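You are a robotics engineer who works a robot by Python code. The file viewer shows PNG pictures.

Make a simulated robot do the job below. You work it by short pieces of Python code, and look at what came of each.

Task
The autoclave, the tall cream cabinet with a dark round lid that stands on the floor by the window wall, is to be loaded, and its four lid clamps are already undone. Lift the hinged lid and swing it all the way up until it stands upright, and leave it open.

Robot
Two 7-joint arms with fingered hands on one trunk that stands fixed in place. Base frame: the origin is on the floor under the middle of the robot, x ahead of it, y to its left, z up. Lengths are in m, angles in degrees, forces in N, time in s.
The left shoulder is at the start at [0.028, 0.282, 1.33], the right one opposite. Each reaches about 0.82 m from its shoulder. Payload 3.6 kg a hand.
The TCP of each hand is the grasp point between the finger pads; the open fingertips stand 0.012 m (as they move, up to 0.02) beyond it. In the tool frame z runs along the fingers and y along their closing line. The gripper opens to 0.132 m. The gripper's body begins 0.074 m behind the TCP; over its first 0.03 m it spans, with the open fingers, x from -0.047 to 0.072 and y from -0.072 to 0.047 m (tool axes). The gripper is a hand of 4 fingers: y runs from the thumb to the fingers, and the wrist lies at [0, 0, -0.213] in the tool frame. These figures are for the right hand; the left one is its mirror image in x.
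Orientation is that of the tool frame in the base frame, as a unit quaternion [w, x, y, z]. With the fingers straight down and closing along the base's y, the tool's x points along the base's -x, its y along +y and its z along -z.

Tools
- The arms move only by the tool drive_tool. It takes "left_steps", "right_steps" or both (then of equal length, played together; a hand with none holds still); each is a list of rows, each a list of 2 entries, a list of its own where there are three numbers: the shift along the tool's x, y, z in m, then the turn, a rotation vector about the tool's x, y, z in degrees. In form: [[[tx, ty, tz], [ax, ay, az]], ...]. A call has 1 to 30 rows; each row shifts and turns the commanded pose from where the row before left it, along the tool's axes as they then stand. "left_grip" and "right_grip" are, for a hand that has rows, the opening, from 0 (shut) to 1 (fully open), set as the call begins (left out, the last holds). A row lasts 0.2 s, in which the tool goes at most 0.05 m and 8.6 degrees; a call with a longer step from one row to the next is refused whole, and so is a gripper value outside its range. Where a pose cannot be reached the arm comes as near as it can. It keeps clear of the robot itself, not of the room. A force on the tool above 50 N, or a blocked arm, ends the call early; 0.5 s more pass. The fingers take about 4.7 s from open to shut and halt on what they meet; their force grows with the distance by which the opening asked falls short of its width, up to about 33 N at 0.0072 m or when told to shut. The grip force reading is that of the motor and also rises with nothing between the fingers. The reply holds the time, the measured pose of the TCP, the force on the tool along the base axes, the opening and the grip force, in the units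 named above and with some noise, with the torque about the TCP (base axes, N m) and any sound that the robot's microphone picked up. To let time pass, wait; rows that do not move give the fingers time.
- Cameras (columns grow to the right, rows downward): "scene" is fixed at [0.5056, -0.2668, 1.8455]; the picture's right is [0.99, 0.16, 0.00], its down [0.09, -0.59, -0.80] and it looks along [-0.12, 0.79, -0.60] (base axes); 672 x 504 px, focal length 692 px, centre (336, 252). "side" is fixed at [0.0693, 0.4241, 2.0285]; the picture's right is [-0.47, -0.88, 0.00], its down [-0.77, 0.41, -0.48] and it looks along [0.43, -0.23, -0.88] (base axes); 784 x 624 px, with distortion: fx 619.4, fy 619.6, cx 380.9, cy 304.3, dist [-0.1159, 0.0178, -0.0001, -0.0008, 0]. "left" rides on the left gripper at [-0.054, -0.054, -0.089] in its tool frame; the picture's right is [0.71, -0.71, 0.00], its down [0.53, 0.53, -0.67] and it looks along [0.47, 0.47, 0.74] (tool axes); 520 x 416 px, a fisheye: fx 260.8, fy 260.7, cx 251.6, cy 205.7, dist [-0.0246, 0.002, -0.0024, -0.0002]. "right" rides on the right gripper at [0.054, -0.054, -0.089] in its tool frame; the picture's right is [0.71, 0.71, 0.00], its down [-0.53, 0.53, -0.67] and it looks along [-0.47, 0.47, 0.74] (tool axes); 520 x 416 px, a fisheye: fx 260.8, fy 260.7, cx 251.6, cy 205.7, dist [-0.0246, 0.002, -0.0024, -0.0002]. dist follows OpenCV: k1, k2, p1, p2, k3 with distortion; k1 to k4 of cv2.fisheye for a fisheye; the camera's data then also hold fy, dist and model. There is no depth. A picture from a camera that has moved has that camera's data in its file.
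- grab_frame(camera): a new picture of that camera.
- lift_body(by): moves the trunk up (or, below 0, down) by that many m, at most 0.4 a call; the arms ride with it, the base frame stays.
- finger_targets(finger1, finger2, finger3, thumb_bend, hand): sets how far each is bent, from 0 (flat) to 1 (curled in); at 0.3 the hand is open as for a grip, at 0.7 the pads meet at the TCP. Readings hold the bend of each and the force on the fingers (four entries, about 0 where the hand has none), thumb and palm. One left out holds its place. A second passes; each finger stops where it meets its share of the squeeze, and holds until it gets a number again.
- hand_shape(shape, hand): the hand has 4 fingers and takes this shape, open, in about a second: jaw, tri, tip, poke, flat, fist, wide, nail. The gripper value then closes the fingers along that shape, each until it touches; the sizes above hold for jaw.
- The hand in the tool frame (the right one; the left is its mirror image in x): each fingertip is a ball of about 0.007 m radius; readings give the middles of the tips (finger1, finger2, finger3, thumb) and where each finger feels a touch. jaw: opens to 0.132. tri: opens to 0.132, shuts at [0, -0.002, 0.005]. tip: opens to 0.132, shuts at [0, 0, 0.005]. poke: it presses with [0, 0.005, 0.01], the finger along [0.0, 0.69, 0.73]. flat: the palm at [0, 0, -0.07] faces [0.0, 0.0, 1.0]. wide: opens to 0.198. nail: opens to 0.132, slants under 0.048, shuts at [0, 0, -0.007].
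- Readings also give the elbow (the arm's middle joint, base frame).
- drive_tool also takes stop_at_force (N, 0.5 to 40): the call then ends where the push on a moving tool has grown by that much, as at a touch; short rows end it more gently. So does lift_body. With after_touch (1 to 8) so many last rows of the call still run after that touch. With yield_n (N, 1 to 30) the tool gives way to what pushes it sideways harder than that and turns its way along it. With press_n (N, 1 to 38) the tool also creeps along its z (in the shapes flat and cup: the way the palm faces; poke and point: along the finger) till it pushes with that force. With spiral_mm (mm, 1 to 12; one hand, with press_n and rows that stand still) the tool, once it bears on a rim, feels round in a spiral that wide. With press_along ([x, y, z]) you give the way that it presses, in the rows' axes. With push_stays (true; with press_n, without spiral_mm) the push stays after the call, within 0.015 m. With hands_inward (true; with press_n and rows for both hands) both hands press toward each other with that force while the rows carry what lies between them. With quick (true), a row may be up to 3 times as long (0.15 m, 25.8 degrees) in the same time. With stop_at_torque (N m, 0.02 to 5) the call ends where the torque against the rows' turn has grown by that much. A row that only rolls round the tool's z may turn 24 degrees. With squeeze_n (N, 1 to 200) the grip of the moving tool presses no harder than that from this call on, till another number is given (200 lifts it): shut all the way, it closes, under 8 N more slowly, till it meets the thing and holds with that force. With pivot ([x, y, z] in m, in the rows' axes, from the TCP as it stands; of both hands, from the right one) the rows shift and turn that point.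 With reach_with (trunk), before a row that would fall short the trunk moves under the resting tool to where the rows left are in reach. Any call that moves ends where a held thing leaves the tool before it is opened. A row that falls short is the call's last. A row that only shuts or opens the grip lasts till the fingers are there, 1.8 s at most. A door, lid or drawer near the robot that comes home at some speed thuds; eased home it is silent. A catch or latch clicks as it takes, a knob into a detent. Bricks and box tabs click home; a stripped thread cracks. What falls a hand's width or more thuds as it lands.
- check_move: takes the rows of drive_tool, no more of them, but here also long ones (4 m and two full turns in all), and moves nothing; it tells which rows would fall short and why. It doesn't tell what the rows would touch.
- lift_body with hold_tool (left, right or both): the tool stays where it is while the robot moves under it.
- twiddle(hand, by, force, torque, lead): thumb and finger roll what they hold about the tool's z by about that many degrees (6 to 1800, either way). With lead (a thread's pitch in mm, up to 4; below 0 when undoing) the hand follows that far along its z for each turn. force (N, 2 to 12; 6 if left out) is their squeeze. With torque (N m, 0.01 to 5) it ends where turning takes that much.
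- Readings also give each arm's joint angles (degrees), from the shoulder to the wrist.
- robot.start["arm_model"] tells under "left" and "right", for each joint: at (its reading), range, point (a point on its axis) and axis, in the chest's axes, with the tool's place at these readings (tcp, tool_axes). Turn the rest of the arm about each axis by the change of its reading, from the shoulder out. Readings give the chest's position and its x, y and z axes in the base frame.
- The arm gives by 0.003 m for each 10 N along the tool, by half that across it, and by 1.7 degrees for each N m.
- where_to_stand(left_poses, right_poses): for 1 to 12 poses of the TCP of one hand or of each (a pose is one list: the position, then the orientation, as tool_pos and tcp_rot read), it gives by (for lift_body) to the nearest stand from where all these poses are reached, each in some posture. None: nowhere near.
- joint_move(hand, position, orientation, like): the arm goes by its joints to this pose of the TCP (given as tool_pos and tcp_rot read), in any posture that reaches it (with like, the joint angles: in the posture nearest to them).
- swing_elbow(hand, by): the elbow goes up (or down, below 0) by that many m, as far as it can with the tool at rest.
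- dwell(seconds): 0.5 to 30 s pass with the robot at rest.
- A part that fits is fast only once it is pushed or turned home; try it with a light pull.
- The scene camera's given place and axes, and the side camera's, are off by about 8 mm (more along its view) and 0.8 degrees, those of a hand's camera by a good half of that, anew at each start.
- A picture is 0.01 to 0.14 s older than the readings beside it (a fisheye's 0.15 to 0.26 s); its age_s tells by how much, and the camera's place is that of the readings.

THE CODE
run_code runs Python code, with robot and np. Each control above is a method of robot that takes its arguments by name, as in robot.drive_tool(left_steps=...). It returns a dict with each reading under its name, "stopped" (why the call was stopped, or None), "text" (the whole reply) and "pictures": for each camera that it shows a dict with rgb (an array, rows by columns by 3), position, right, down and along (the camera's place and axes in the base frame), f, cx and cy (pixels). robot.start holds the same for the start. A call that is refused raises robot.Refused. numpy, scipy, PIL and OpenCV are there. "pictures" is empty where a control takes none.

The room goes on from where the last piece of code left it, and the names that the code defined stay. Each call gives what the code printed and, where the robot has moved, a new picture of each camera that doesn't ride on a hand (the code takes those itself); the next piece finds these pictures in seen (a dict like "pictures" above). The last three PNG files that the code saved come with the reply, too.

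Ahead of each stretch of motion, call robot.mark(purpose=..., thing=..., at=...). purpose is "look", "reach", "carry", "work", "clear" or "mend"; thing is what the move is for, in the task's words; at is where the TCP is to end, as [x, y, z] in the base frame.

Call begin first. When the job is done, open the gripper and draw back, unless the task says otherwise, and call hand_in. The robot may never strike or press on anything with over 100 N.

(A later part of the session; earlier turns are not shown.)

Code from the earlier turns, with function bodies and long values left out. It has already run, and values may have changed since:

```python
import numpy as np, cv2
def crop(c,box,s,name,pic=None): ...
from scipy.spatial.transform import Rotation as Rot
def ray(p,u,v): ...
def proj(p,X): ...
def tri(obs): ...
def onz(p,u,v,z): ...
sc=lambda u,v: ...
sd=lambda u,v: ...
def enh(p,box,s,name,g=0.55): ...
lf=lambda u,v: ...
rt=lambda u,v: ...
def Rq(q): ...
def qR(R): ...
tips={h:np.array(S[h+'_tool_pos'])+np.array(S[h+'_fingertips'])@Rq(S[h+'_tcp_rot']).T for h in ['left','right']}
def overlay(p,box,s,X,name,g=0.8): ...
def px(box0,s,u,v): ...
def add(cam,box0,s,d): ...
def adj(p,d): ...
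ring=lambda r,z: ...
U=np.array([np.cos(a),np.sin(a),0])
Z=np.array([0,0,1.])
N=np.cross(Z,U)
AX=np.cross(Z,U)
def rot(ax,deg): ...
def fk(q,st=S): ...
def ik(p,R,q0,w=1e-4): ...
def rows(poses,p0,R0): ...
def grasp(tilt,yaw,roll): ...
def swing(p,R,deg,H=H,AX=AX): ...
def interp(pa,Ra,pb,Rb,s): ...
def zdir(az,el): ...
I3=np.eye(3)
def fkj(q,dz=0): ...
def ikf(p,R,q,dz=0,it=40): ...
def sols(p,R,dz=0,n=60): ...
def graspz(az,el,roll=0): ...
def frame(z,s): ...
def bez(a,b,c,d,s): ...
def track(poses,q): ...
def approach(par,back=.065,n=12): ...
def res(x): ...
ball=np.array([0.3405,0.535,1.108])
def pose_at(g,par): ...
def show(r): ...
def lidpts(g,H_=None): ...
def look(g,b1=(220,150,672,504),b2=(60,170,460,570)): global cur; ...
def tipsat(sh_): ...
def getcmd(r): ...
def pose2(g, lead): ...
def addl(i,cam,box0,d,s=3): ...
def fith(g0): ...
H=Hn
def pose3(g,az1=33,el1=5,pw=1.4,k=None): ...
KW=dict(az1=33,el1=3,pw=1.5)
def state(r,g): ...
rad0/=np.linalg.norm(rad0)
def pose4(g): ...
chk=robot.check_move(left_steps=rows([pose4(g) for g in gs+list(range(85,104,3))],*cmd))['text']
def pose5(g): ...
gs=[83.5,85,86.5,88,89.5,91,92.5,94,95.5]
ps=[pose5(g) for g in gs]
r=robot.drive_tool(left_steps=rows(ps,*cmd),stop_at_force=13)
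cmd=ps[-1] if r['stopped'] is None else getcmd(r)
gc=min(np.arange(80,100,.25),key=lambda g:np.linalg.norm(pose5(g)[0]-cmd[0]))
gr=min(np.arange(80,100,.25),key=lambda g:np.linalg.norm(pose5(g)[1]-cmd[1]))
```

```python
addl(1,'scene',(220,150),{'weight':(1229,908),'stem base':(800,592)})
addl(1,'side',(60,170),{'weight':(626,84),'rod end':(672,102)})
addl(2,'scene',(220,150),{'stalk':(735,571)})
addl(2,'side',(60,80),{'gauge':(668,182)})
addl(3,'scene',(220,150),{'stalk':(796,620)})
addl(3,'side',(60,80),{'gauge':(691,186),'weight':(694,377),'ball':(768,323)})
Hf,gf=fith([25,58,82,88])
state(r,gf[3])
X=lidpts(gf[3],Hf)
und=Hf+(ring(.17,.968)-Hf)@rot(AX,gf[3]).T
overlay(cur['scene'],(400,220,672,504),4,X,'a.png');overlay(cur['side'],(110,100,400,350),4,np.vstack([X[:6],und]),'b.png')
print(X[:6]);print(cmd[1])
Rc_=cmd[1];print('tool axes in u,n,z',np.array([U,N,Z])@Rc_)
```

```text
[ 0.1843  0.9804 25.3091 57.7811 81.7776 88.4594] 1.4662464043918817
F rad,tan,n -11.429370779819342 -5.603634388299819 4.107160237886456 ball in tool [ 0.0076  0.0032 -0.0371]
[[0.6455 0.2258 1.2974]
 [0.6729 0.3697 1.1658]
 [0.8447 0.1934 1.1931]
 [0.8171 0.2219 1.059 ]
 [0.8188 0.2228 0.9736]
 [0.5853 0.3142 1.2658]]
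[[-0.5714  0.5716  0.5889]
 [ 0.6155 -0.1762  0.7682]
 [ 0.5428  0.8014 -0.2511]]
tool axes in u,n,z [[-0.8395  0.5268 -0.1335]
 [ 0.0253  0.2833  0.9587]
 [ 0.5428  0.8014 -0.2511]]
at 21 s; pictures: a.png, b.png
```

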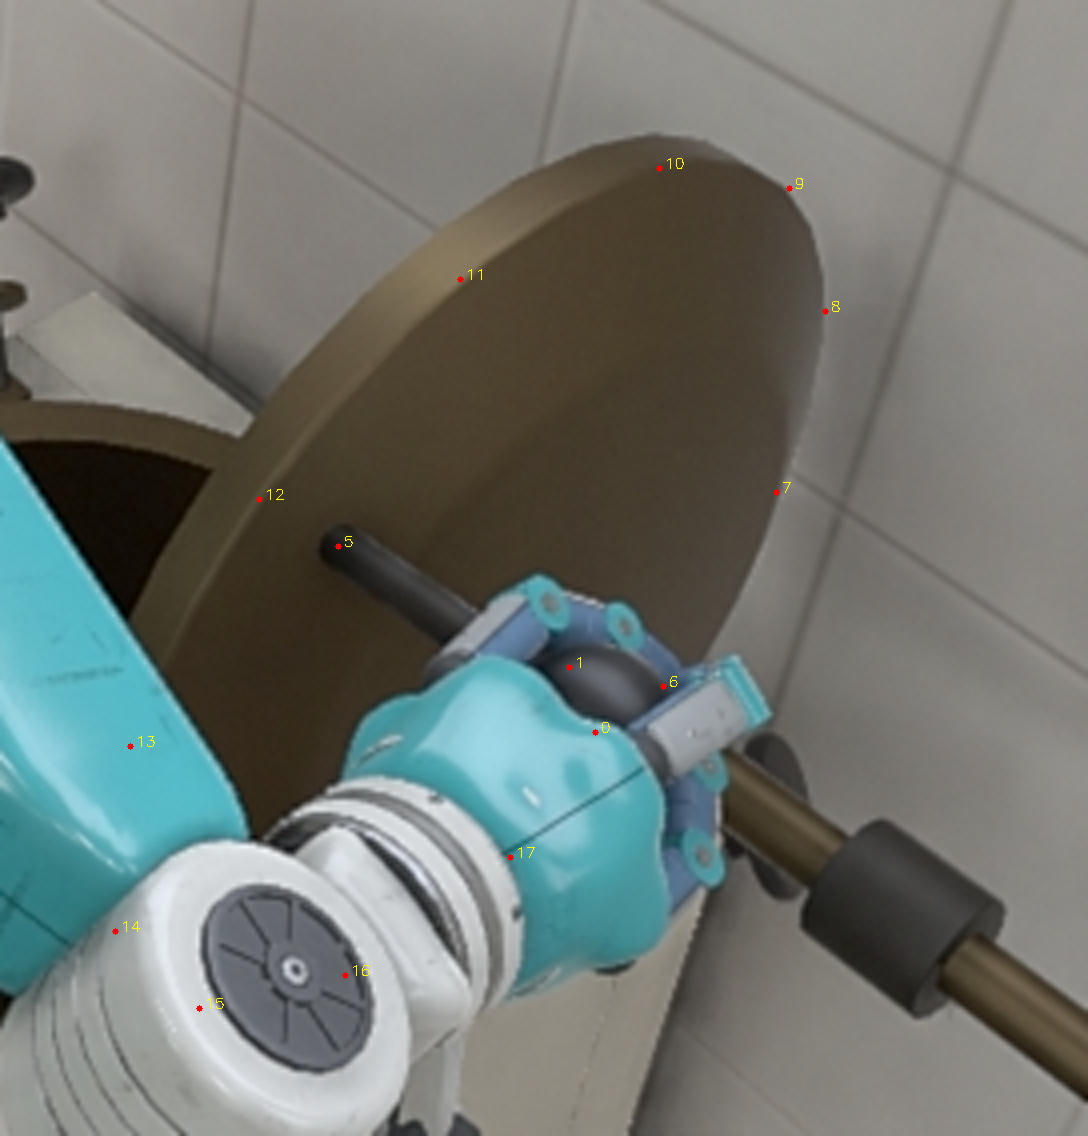

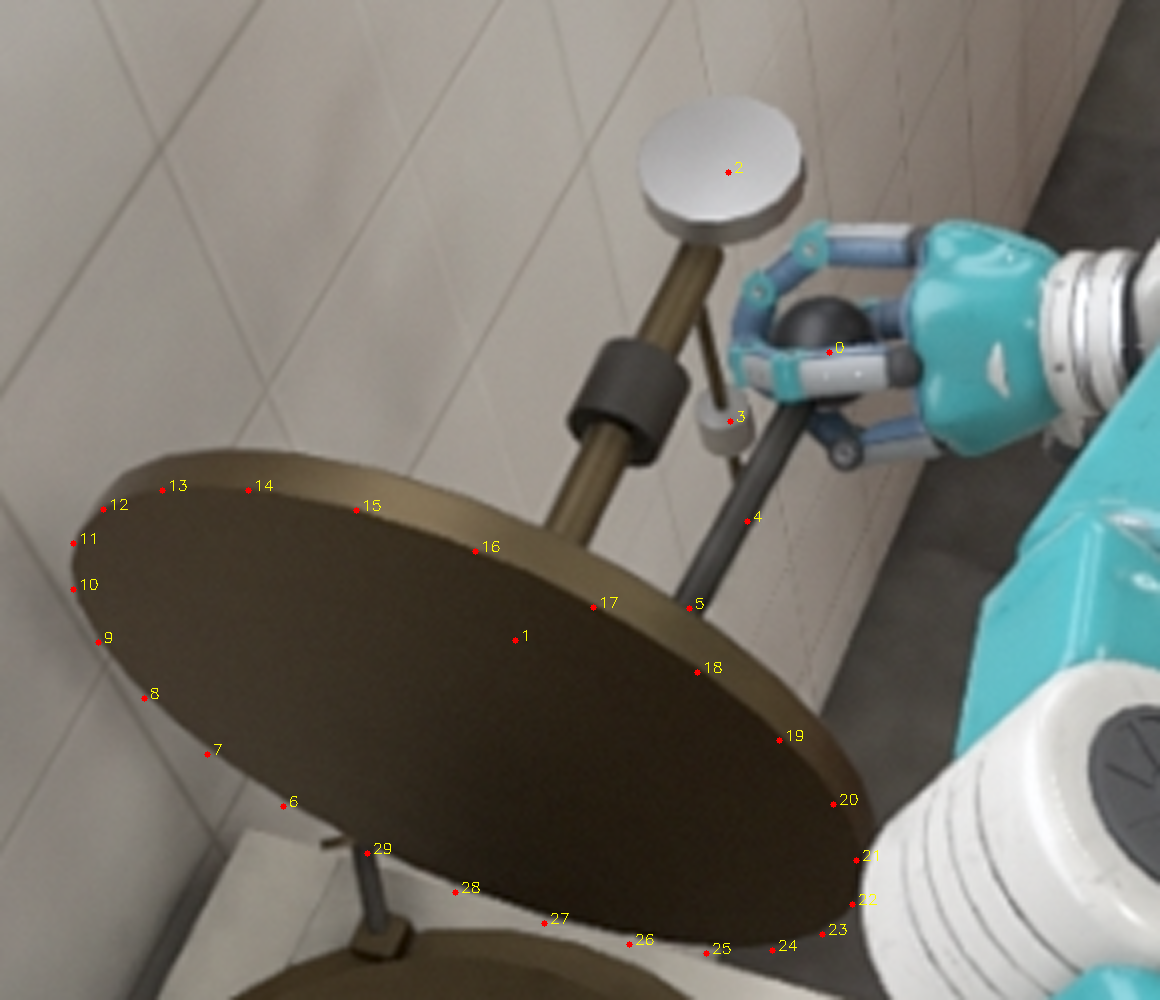

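```python
pa,Ra=cmd
pend=np.array([0.595,0.105,1.275])
zend=zdir(44,2);axr=np.cross(Ra[:,2],zend);Rend=Rot.from_rotvec(axr/np.linalg.norm(axr)*np.arccos(Ra[:,2]@zend)).as_matrix()@Ra
back=[]
for t in np.arange(1,9)/8:
    s=0.4*t+0.6*(3*t*t-2*t**3)
    back.append((bez(pa,pa+Ra@[.01,.003,-.06],pa+Ra@[.008,0,-.115],pend,s),interp(pa,Ra,pend,Rend,s**2)[1]))
tl=np.array([[.055,0,.005],[-.055,0,.005],[0,.055,.005],[0,-.055,.005]])
print([round(float(np.linalg.norm(p+tl@R.T-X[0],axis=1).min()-.029),3) for p,R in back])
for q,J in track(back,np.array(r['left_joint angles'])):
    print(q.round(),J[3].round(2),J[5].round(2),min(np.linalg.norm(tips['right']-(J[3]+(J[5]-J[3])*s),axis=1).min() for s in np.linspace(0,1,20)).round(3))
chk=robot.check_move(left_steps=rows(back,*cmd))['text'];print(chk)
robot.mark(purpose='clear',thing='ball handle of the autoclave lid',at=pend.tolist())
r=robot.drive_tool(left_steps=[[[0,0,0],[0,0,0]]]*12,left_grip=0.75);show(r)
H=Hf
look(gf[3],b2=(60,80,500,520))
```

```text
[0.02, 0.016, 0.021, 0.034, 0.049, 0.064, 0.077, 0.086]
[ 104.   25. -107.   65. -131.   97. -101.] [0.34 0.27 1.42] [0.54 0.07 1.34] 0.149
[ 106.   25. -106.   68. -131.  100.  -99.] [0.34 0.26 1.43] [0.52 0.06 1.34] 0.14
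[ 107.   24. -106.   71. -130.  103.  -98.] [0.34 0.26 1.44] [0.51 0.04 1.34] 0.124
[ 108.   22. -106.   73. -131.  106.  -96.] [0.34 0.25 1.44] [0.49 0.02 1.34] 0.107
[ 109.   20. -106.   75. -131.  108.  -94.] [0.34 0.23 1.44] [ 0.47 -0.    1.33] 0.094
[ 109.   17. -107.   75. -133.  109.  -92.] [0.34 0.22 1.43] [ 0.46 -0.02  1.31] 0.087
[ 108.   13. -108.   74. -135.  110.  -90.] [0.34 0.2  1.42] [ 0.45 -0.03  1.3 ] 0.086
[ 108.   11. -109.   73. -136.  110.  -90.] [0.33 0.19 1.41] [ 0.44 -0.04  1.28] 0.083
every row is in reach
left fingertips at the last pose, as now bent (base frame): [[0.595, 0.105, 1.276], [0.598, 0.102, 1.281], [0.59, 0.109, 1.28], [0.592, 0.107, 1.269]]
None {'tool_pos': [0.6718, 0.2458, 1.2822], 'tcp_rot': [0.024, 0.463, 0.643, 0.609], 'wrist_force': [0.4, 0.2, -0.4], 'mean force': [-0.21, 0.64, -0.98], 'wrist_torque': [-0.01, 0.02, -0.03], 'width': 0.0964, 'grasp_force': 0.0, 'shape': 'jaw', 'bend': [0.4, 0.4, 0.4, 0.41], 'finger forces': [0.0, 0.1, 0.0, 0.1, 0.1, 0.1], 'fingertips': [[-0.057, -0.0003, 0.0046], [0.0, 0.0564, 0.0055], [0.0559, 0.0002, 0.0041], [0.0, -0.0565, 0.0053]], 'joint angles': [104.1, 26.3, -106.9, 64.1, -131.9, 95.2, -101.1], 'elbow': [0.3455, 0.2775, 1.4244]} 25.7
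["left joints allow a turn about the tool's z of: [70.0, -290.0]", 'trunk travel left (down, up): [-0.604, 0.072]', 'chest position: [0.002, -0.0012, 1.3268]']
[(986, 759), (967, 710), (1521, 1092), (1315, 1205), (1263, 1309), (794, 619)]
[(772, 324), (536, 540), (696, 189), (698, 376), (710, 451), (667, 516)]
at 26 s; pictures: scene, side, a.png, b.png, c.png
```

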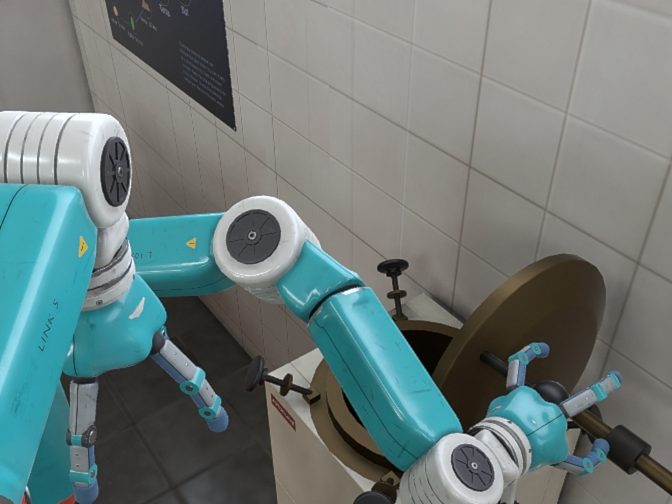

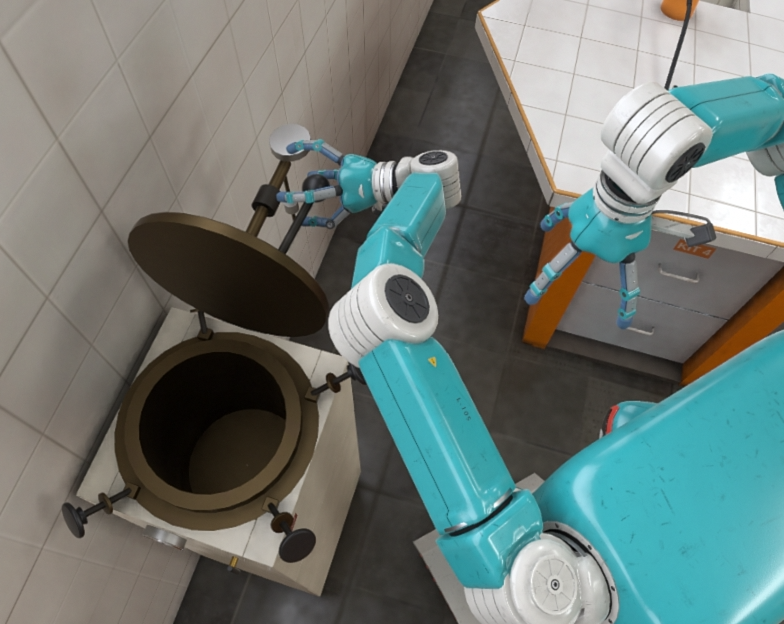

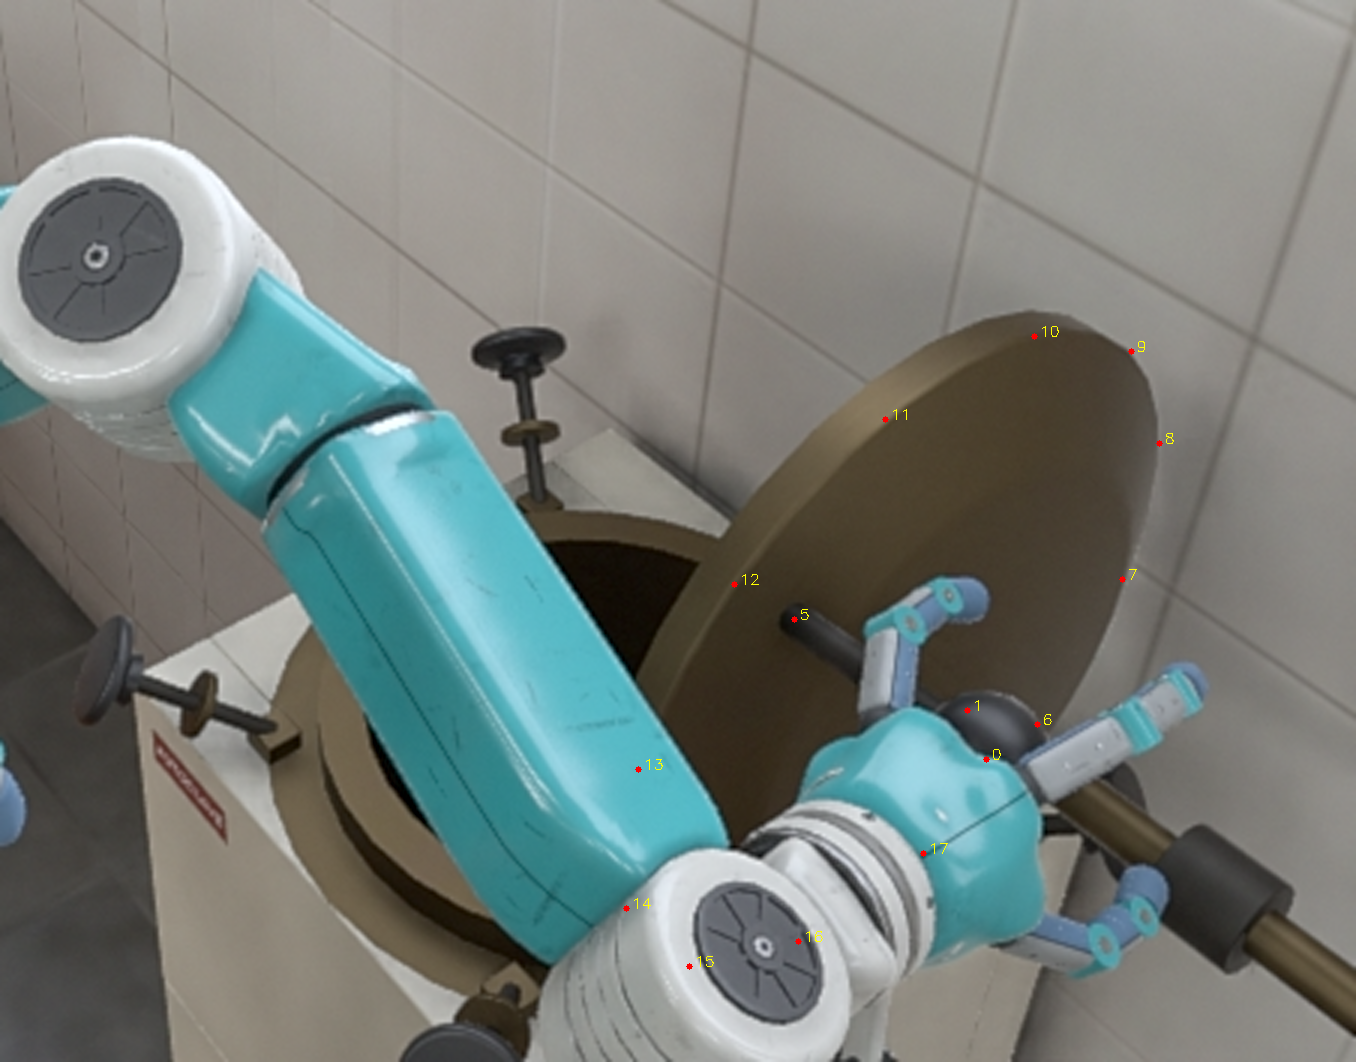

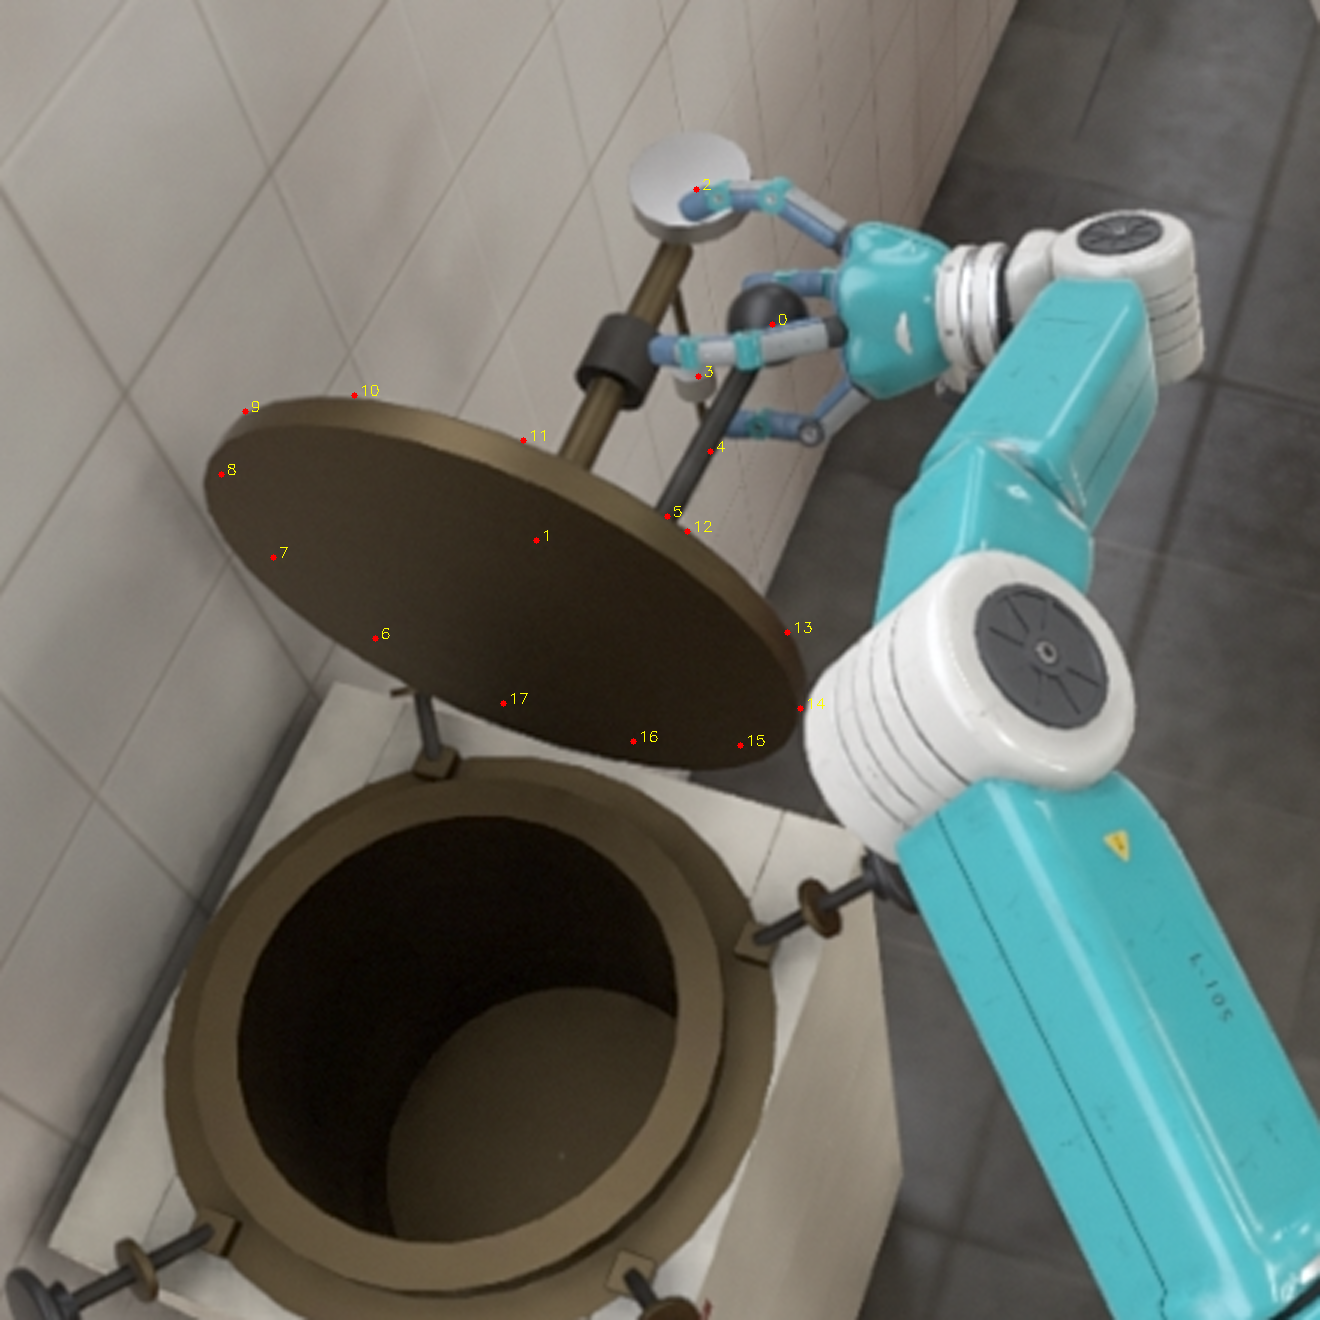

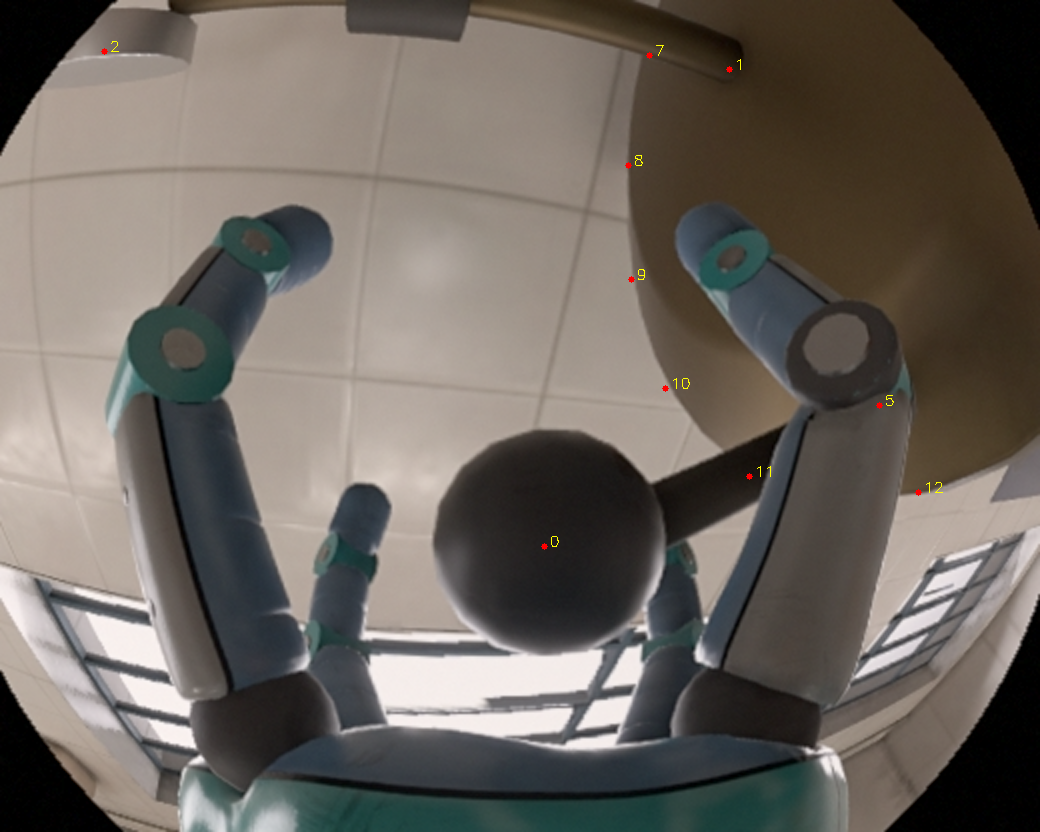

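```python
def mkback(pend,az,el):
    zend=zdir(az,el);axr=np.cross(Ra[:,2],zend);Rend=Rot.from_rotvec(axr/np.linalg.norm(axr)*np.arccos(Ra[:,2]@zend)).as_matrix()@Ra
    out=[]
    for t in np.arange(1,10)/9:
        s=0.4*t+0.6*(3*t*t-2*t**3)
        out.append((bez(pa,pa+Ra@[.012,.005,-.065],pa+Ra@[.008,0,-.115],np.array(pend),s),interp(pa,Ra,pend,Rend,s**1.5)[1]))
    return out
tl=np.array([[.057,0,.005],[-.057,0,.005],[0,.057,.005],[0,-.057,.005]])
for pe_,az,el in [([.62,.11,1.22],38,5),([.63,.10,1.21],33,5),([.61,.11,1.20],38,8),([.63,.09,1.22],30,5)]:
    bk=mkback(pe_,az,el);tr=track(bk,np.array(r['left_joint angles']))
    print(pe_,az,[round(float(np.linalg.norm(p+tl@R.T-X[0],axis=1).min()-.029),3) for p,R in bk])
    print([float(min(np.linalg.norm(tips['right']-(J[3]+(J[5]-J[3])*s),axis=1).min() for s in np.linspace(0,1,20)).round(3)) for q,J in tr],tr[-1][0].round(),tr[-1][1][3],np.linalg.norm(np.array(rows(bk,*cmd)),axis=2).max(0))
    print(robot.check_move(left_steps=rows(bk,*cmd))['text'].split('\n')[0])
```

```text
[0.62, 0.11, 1.22] 38 [0.022, 0.018, 0.02, 0.025, 0.032, 0.039, 0.048, 0.06, 0.071]
[0.149, 0.142, 0.13, 0.116, 0.107, 0.106, 0.108, 0.109, 0.111] [ 102.   12. -111.   72. -141.  102.  -86.] [0.3425 0.2035 1.3847] [0.0256 2.8713]
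every row is in reach
[0.63, 0.1, 1.21] 33 [0.022, 0.018, 0.019, 0.024, 0.029, 0.035, 0.046, 0.062, 0.077]
[0.149, 0.143, 0.13, 0.117, 0.109, 0.108, 0.111, 0.114, 0.116] [ 101.   12. -112.   72. -144.   98.  -85.] [0.3436 0.2061 1.3798] [0.0291 3.5839]
every row is in reach
[0.61, 0.11, 1.2] 38 [0.022, 0.018, 0.02, 0.025, 0.032, 0.041, 0.054, 0.071, 0.086]
[0.149, 0.142, 0.13, 0.116, 0.107, 0.106, 0.111, 0.114, 0.117] [ 100.   12. -110.   74. -140.  102.  -85.] [0.344  0.2074 1.3785] [0.0293 2.6171]
every row is in reach
[0.63, 0.09, 1.22] 30 [0.022, 0.018, 0.019, 0.023, 0.029, 0.036, 0.047, 0.064, 0.078]
[0.149, 0.143, 0.13, 0.116, 0.107, 0.106, 0.11, 0.111, 0.112] [ 102.   13. -111.   75. -145.   97.  -85.] [0.3432 0.2088 1.3888] [0.0289 4.0313]
every row is in reach
at 26 s; pictures: scene, side
```

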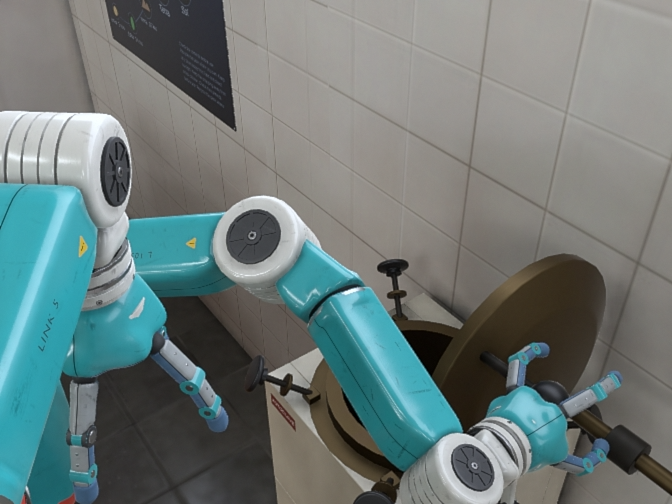

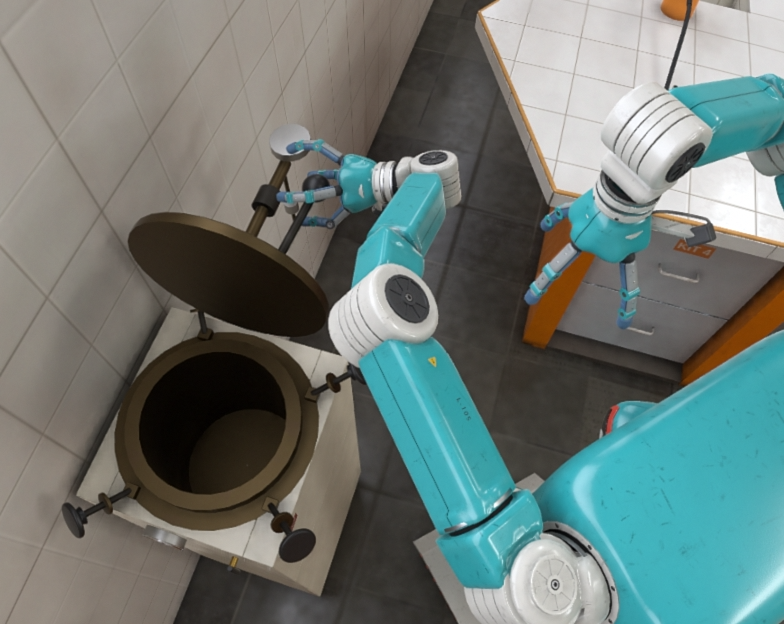

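```python
pend=[.612,.105,1.20]
bk=mkback(pend,36,8)
before={c:cur[c] for c in['scene','side']}
robot.mark(purpose='clear',thing='ball handle of the autoclave lid',at=pend)
r=robot.drive_tool(left_steps=rows(bk,*cmd),left_grip=1.0);show(r);print(r['right_wrist_force'],r['right_tool_pos'])
look(gf[3],b2=(60,80,500,520))
for c,box in [('scene',(520,245,620,340)),('side',(120,200,260,320))]:
    a=cv2.cvtColor(before[c]['rgb'],cv2.COLOR_RGB2GRAY)[box[1]:box[3],box[0]:box[2]].astype(np.float32)
    b=cv2.cvtColor(cur[c]['rgb'],cv2.COLOR_RGB2GRAY)[box[1]:box[3],box[0]:box[2]].astype(np.float32)
    print(c,np.abs(a-b).mean(),np.abs(a-b).max())
```

```text
None {'tool_pos': [0.6134, 0.1039, 1.1994], 'tcp_rot': [0.13, 0.51, 0.557, 0.642], 'wrist_force': [0.5, -0.3, -0.1], 'wrist_torque': [0.0, -0.03, 0.0], 'width': 0.1321, 'grasp_force': 0.1, 'shape': 'jaw', 'bend': [0.29, 0.29, 0.3, 0.3], 'finger forces': [0.1, 0.0, 0.0, 0.0, 0.1, 0.0], 'fingertips': [[-0.0729, 0.0, 0.0046], [0.0004, 0.0726, 0.0044], [0.0731, -0.0008, 0.0052], [-0.0006, -0.0731, 0.0067]], 'joint angles': [105.0, 10.1, -115.9, 74.5, -134.0, 98.0, -80.8], 'elbow': [0.3392, 0.1946, 1.3966]} 28.0
["left joints allow a turn about the tool's z of: [70.0, -270.0]", 'trunk travel left (down, up): [-0.604, 0.072]', 'chest position: [0.002, -0.0014, 1.3266]']
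[-0.1, 0.9, -0.2] [0.2876, 0.0468, 1.4367]
[(986, 759), (967, 710), (1521, 1092), (1315, 1205), (1263, 1309), (794, 619)]
[(772, 324), (536, 540), (696, 189), (698, 376), (710, 451), (667, 516)]
scene 1.262 9.0
side 1.5620834 16.0
at 28 s; pictures: scene, side, a.png, b.png, c.png
```

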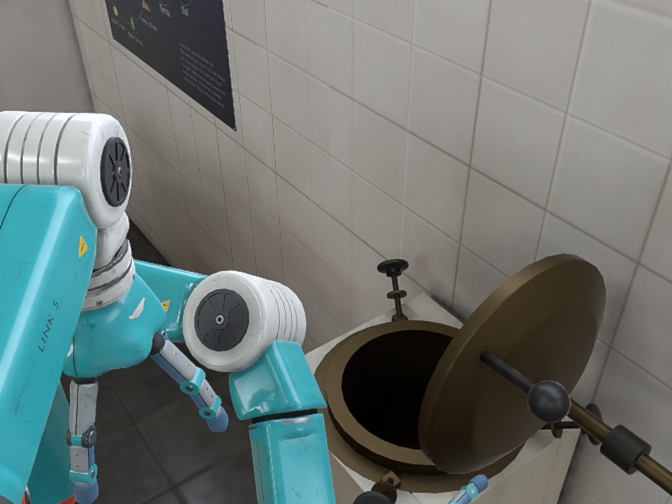

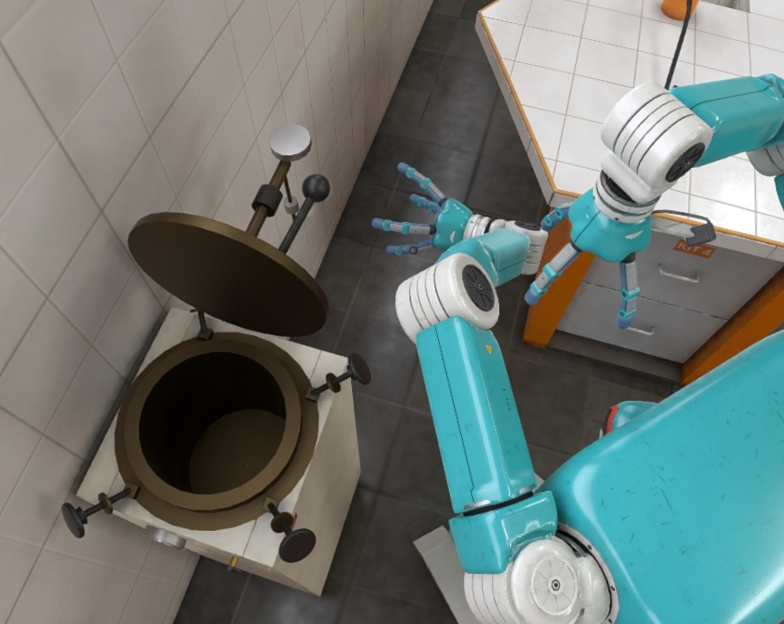

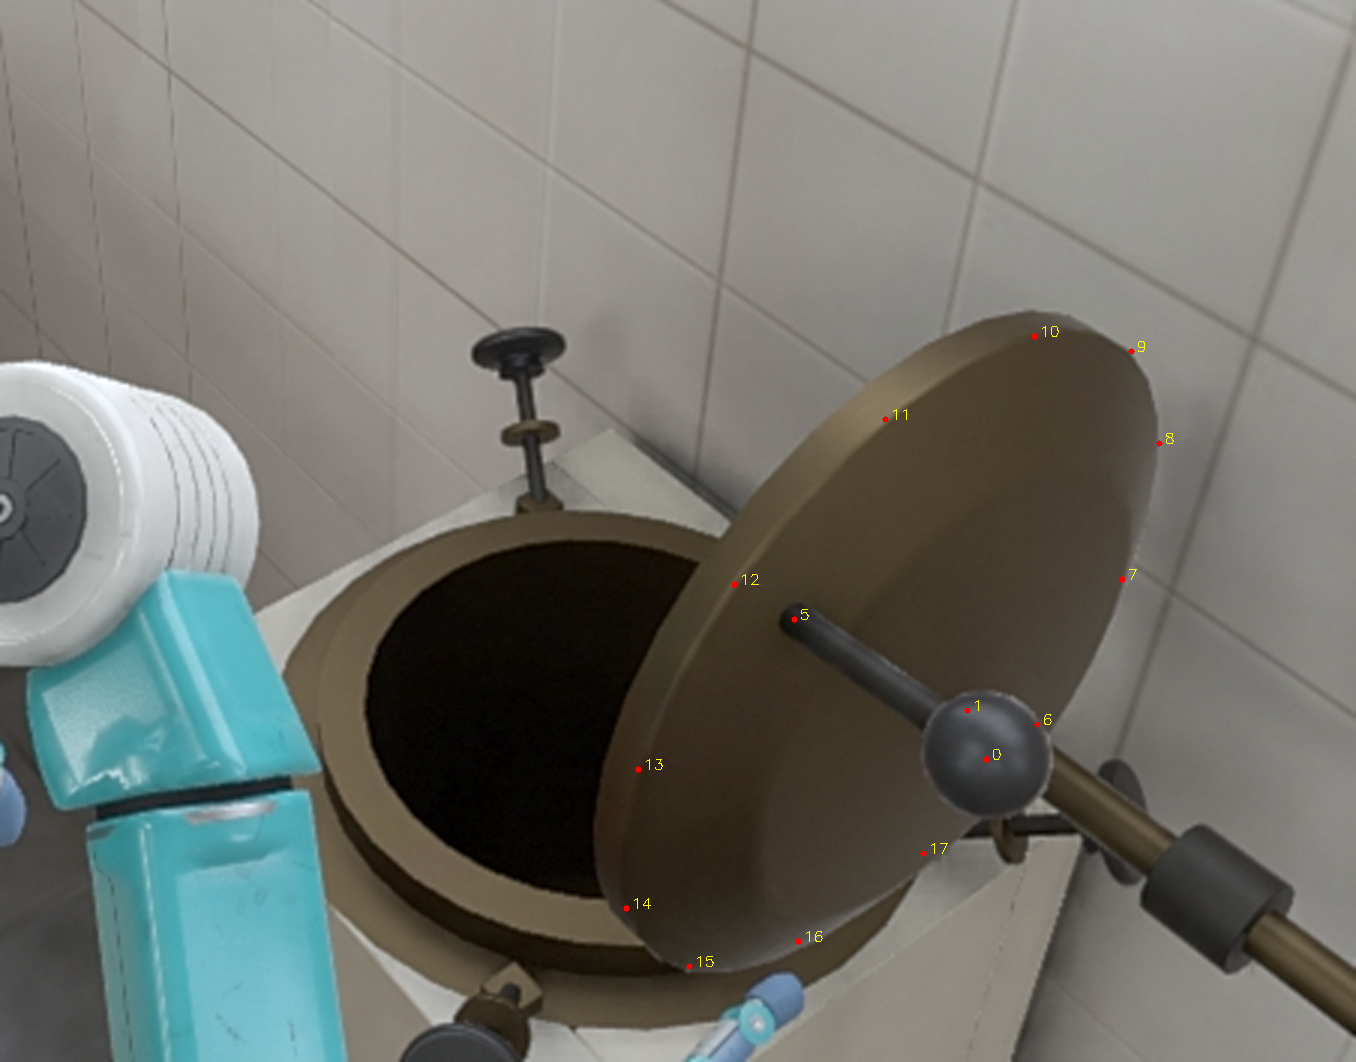

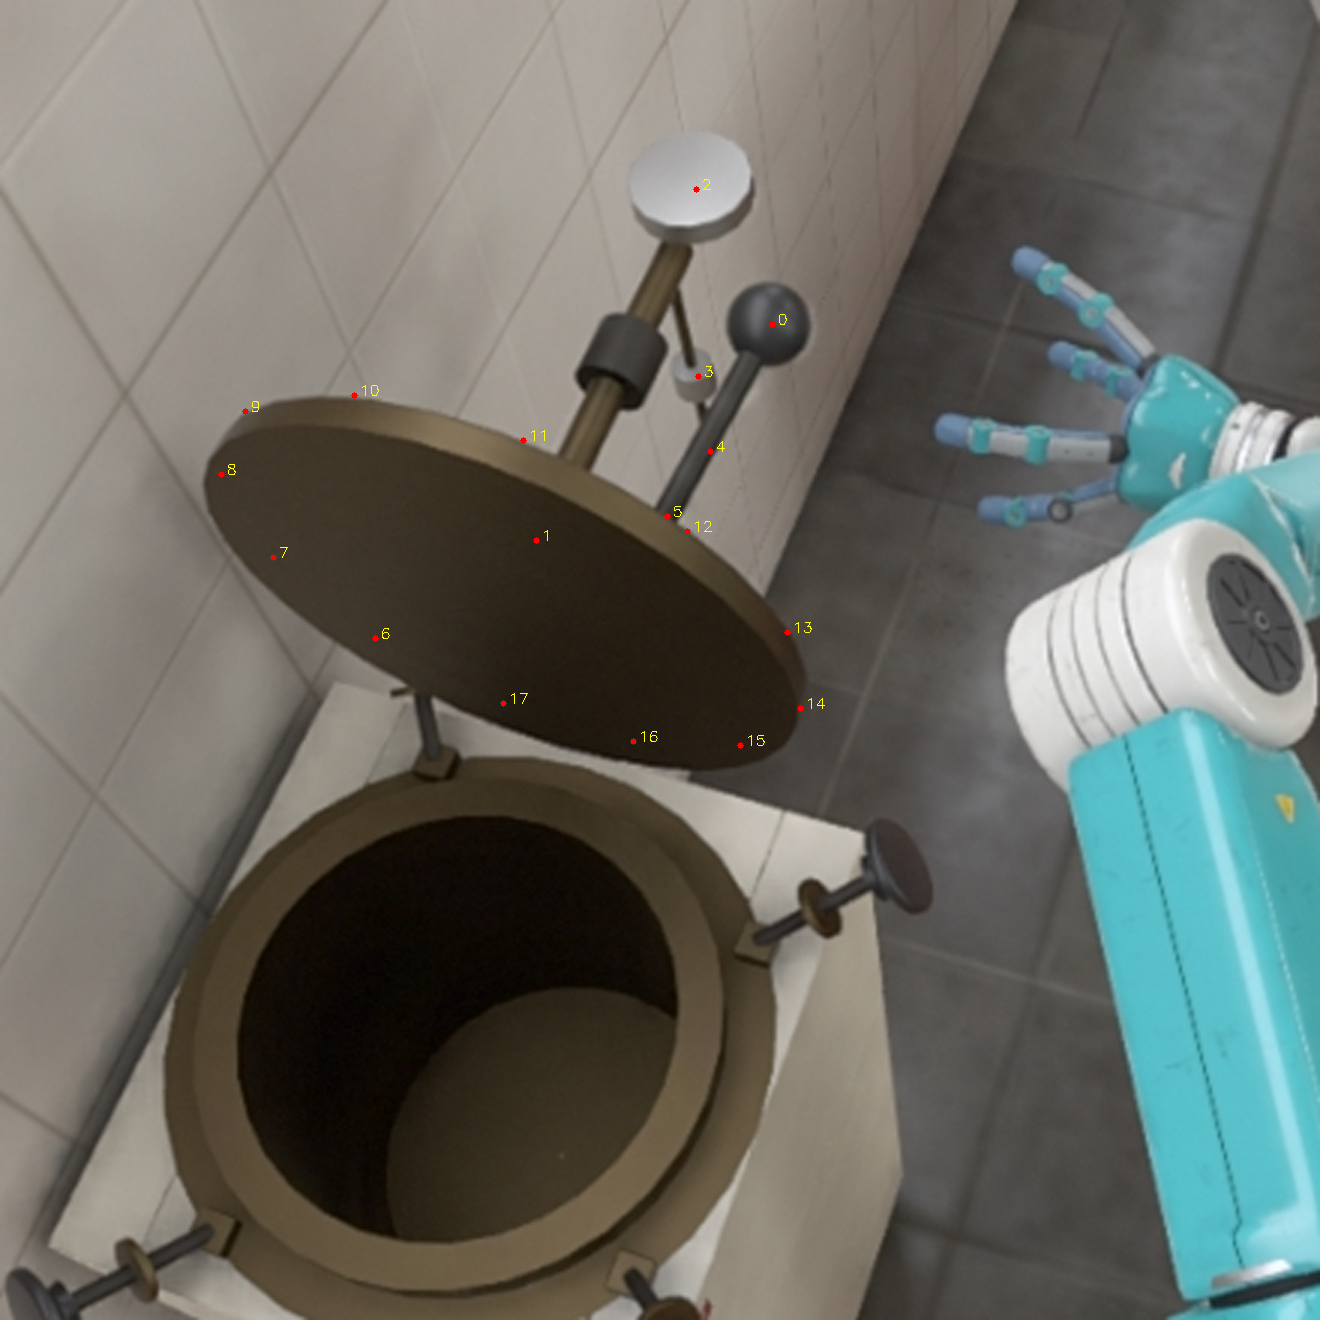

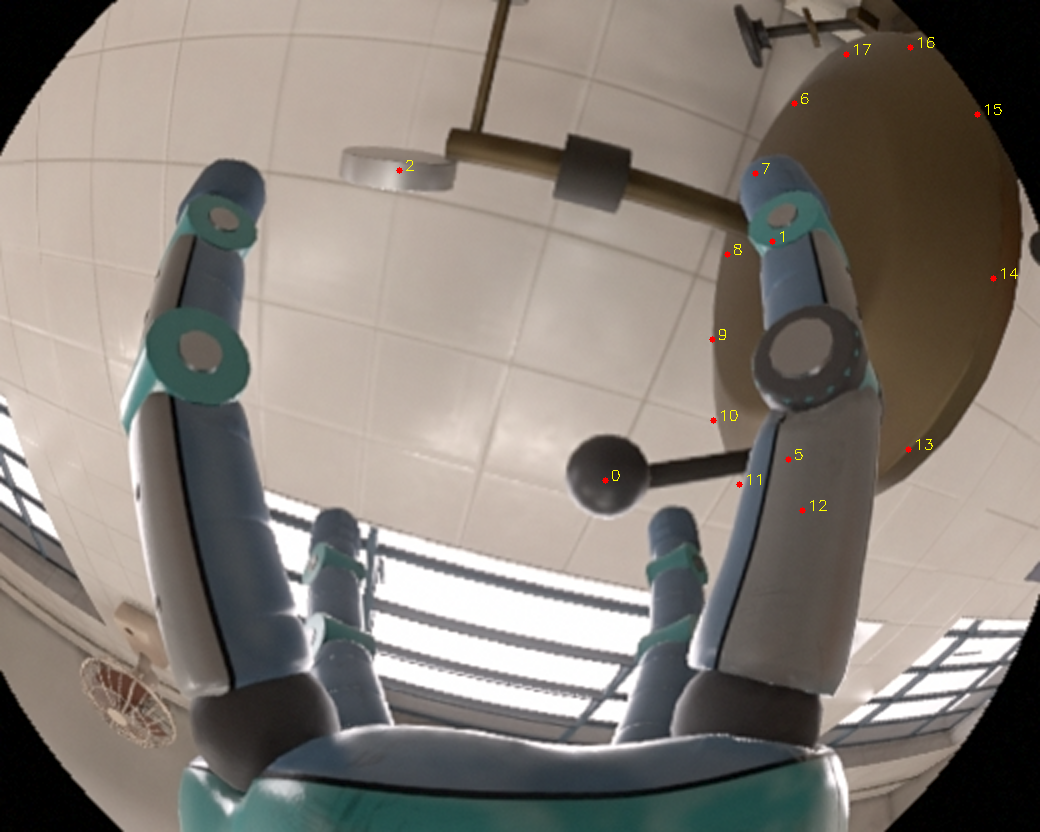

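Request:
hand_in()

```text
Handed in.
```

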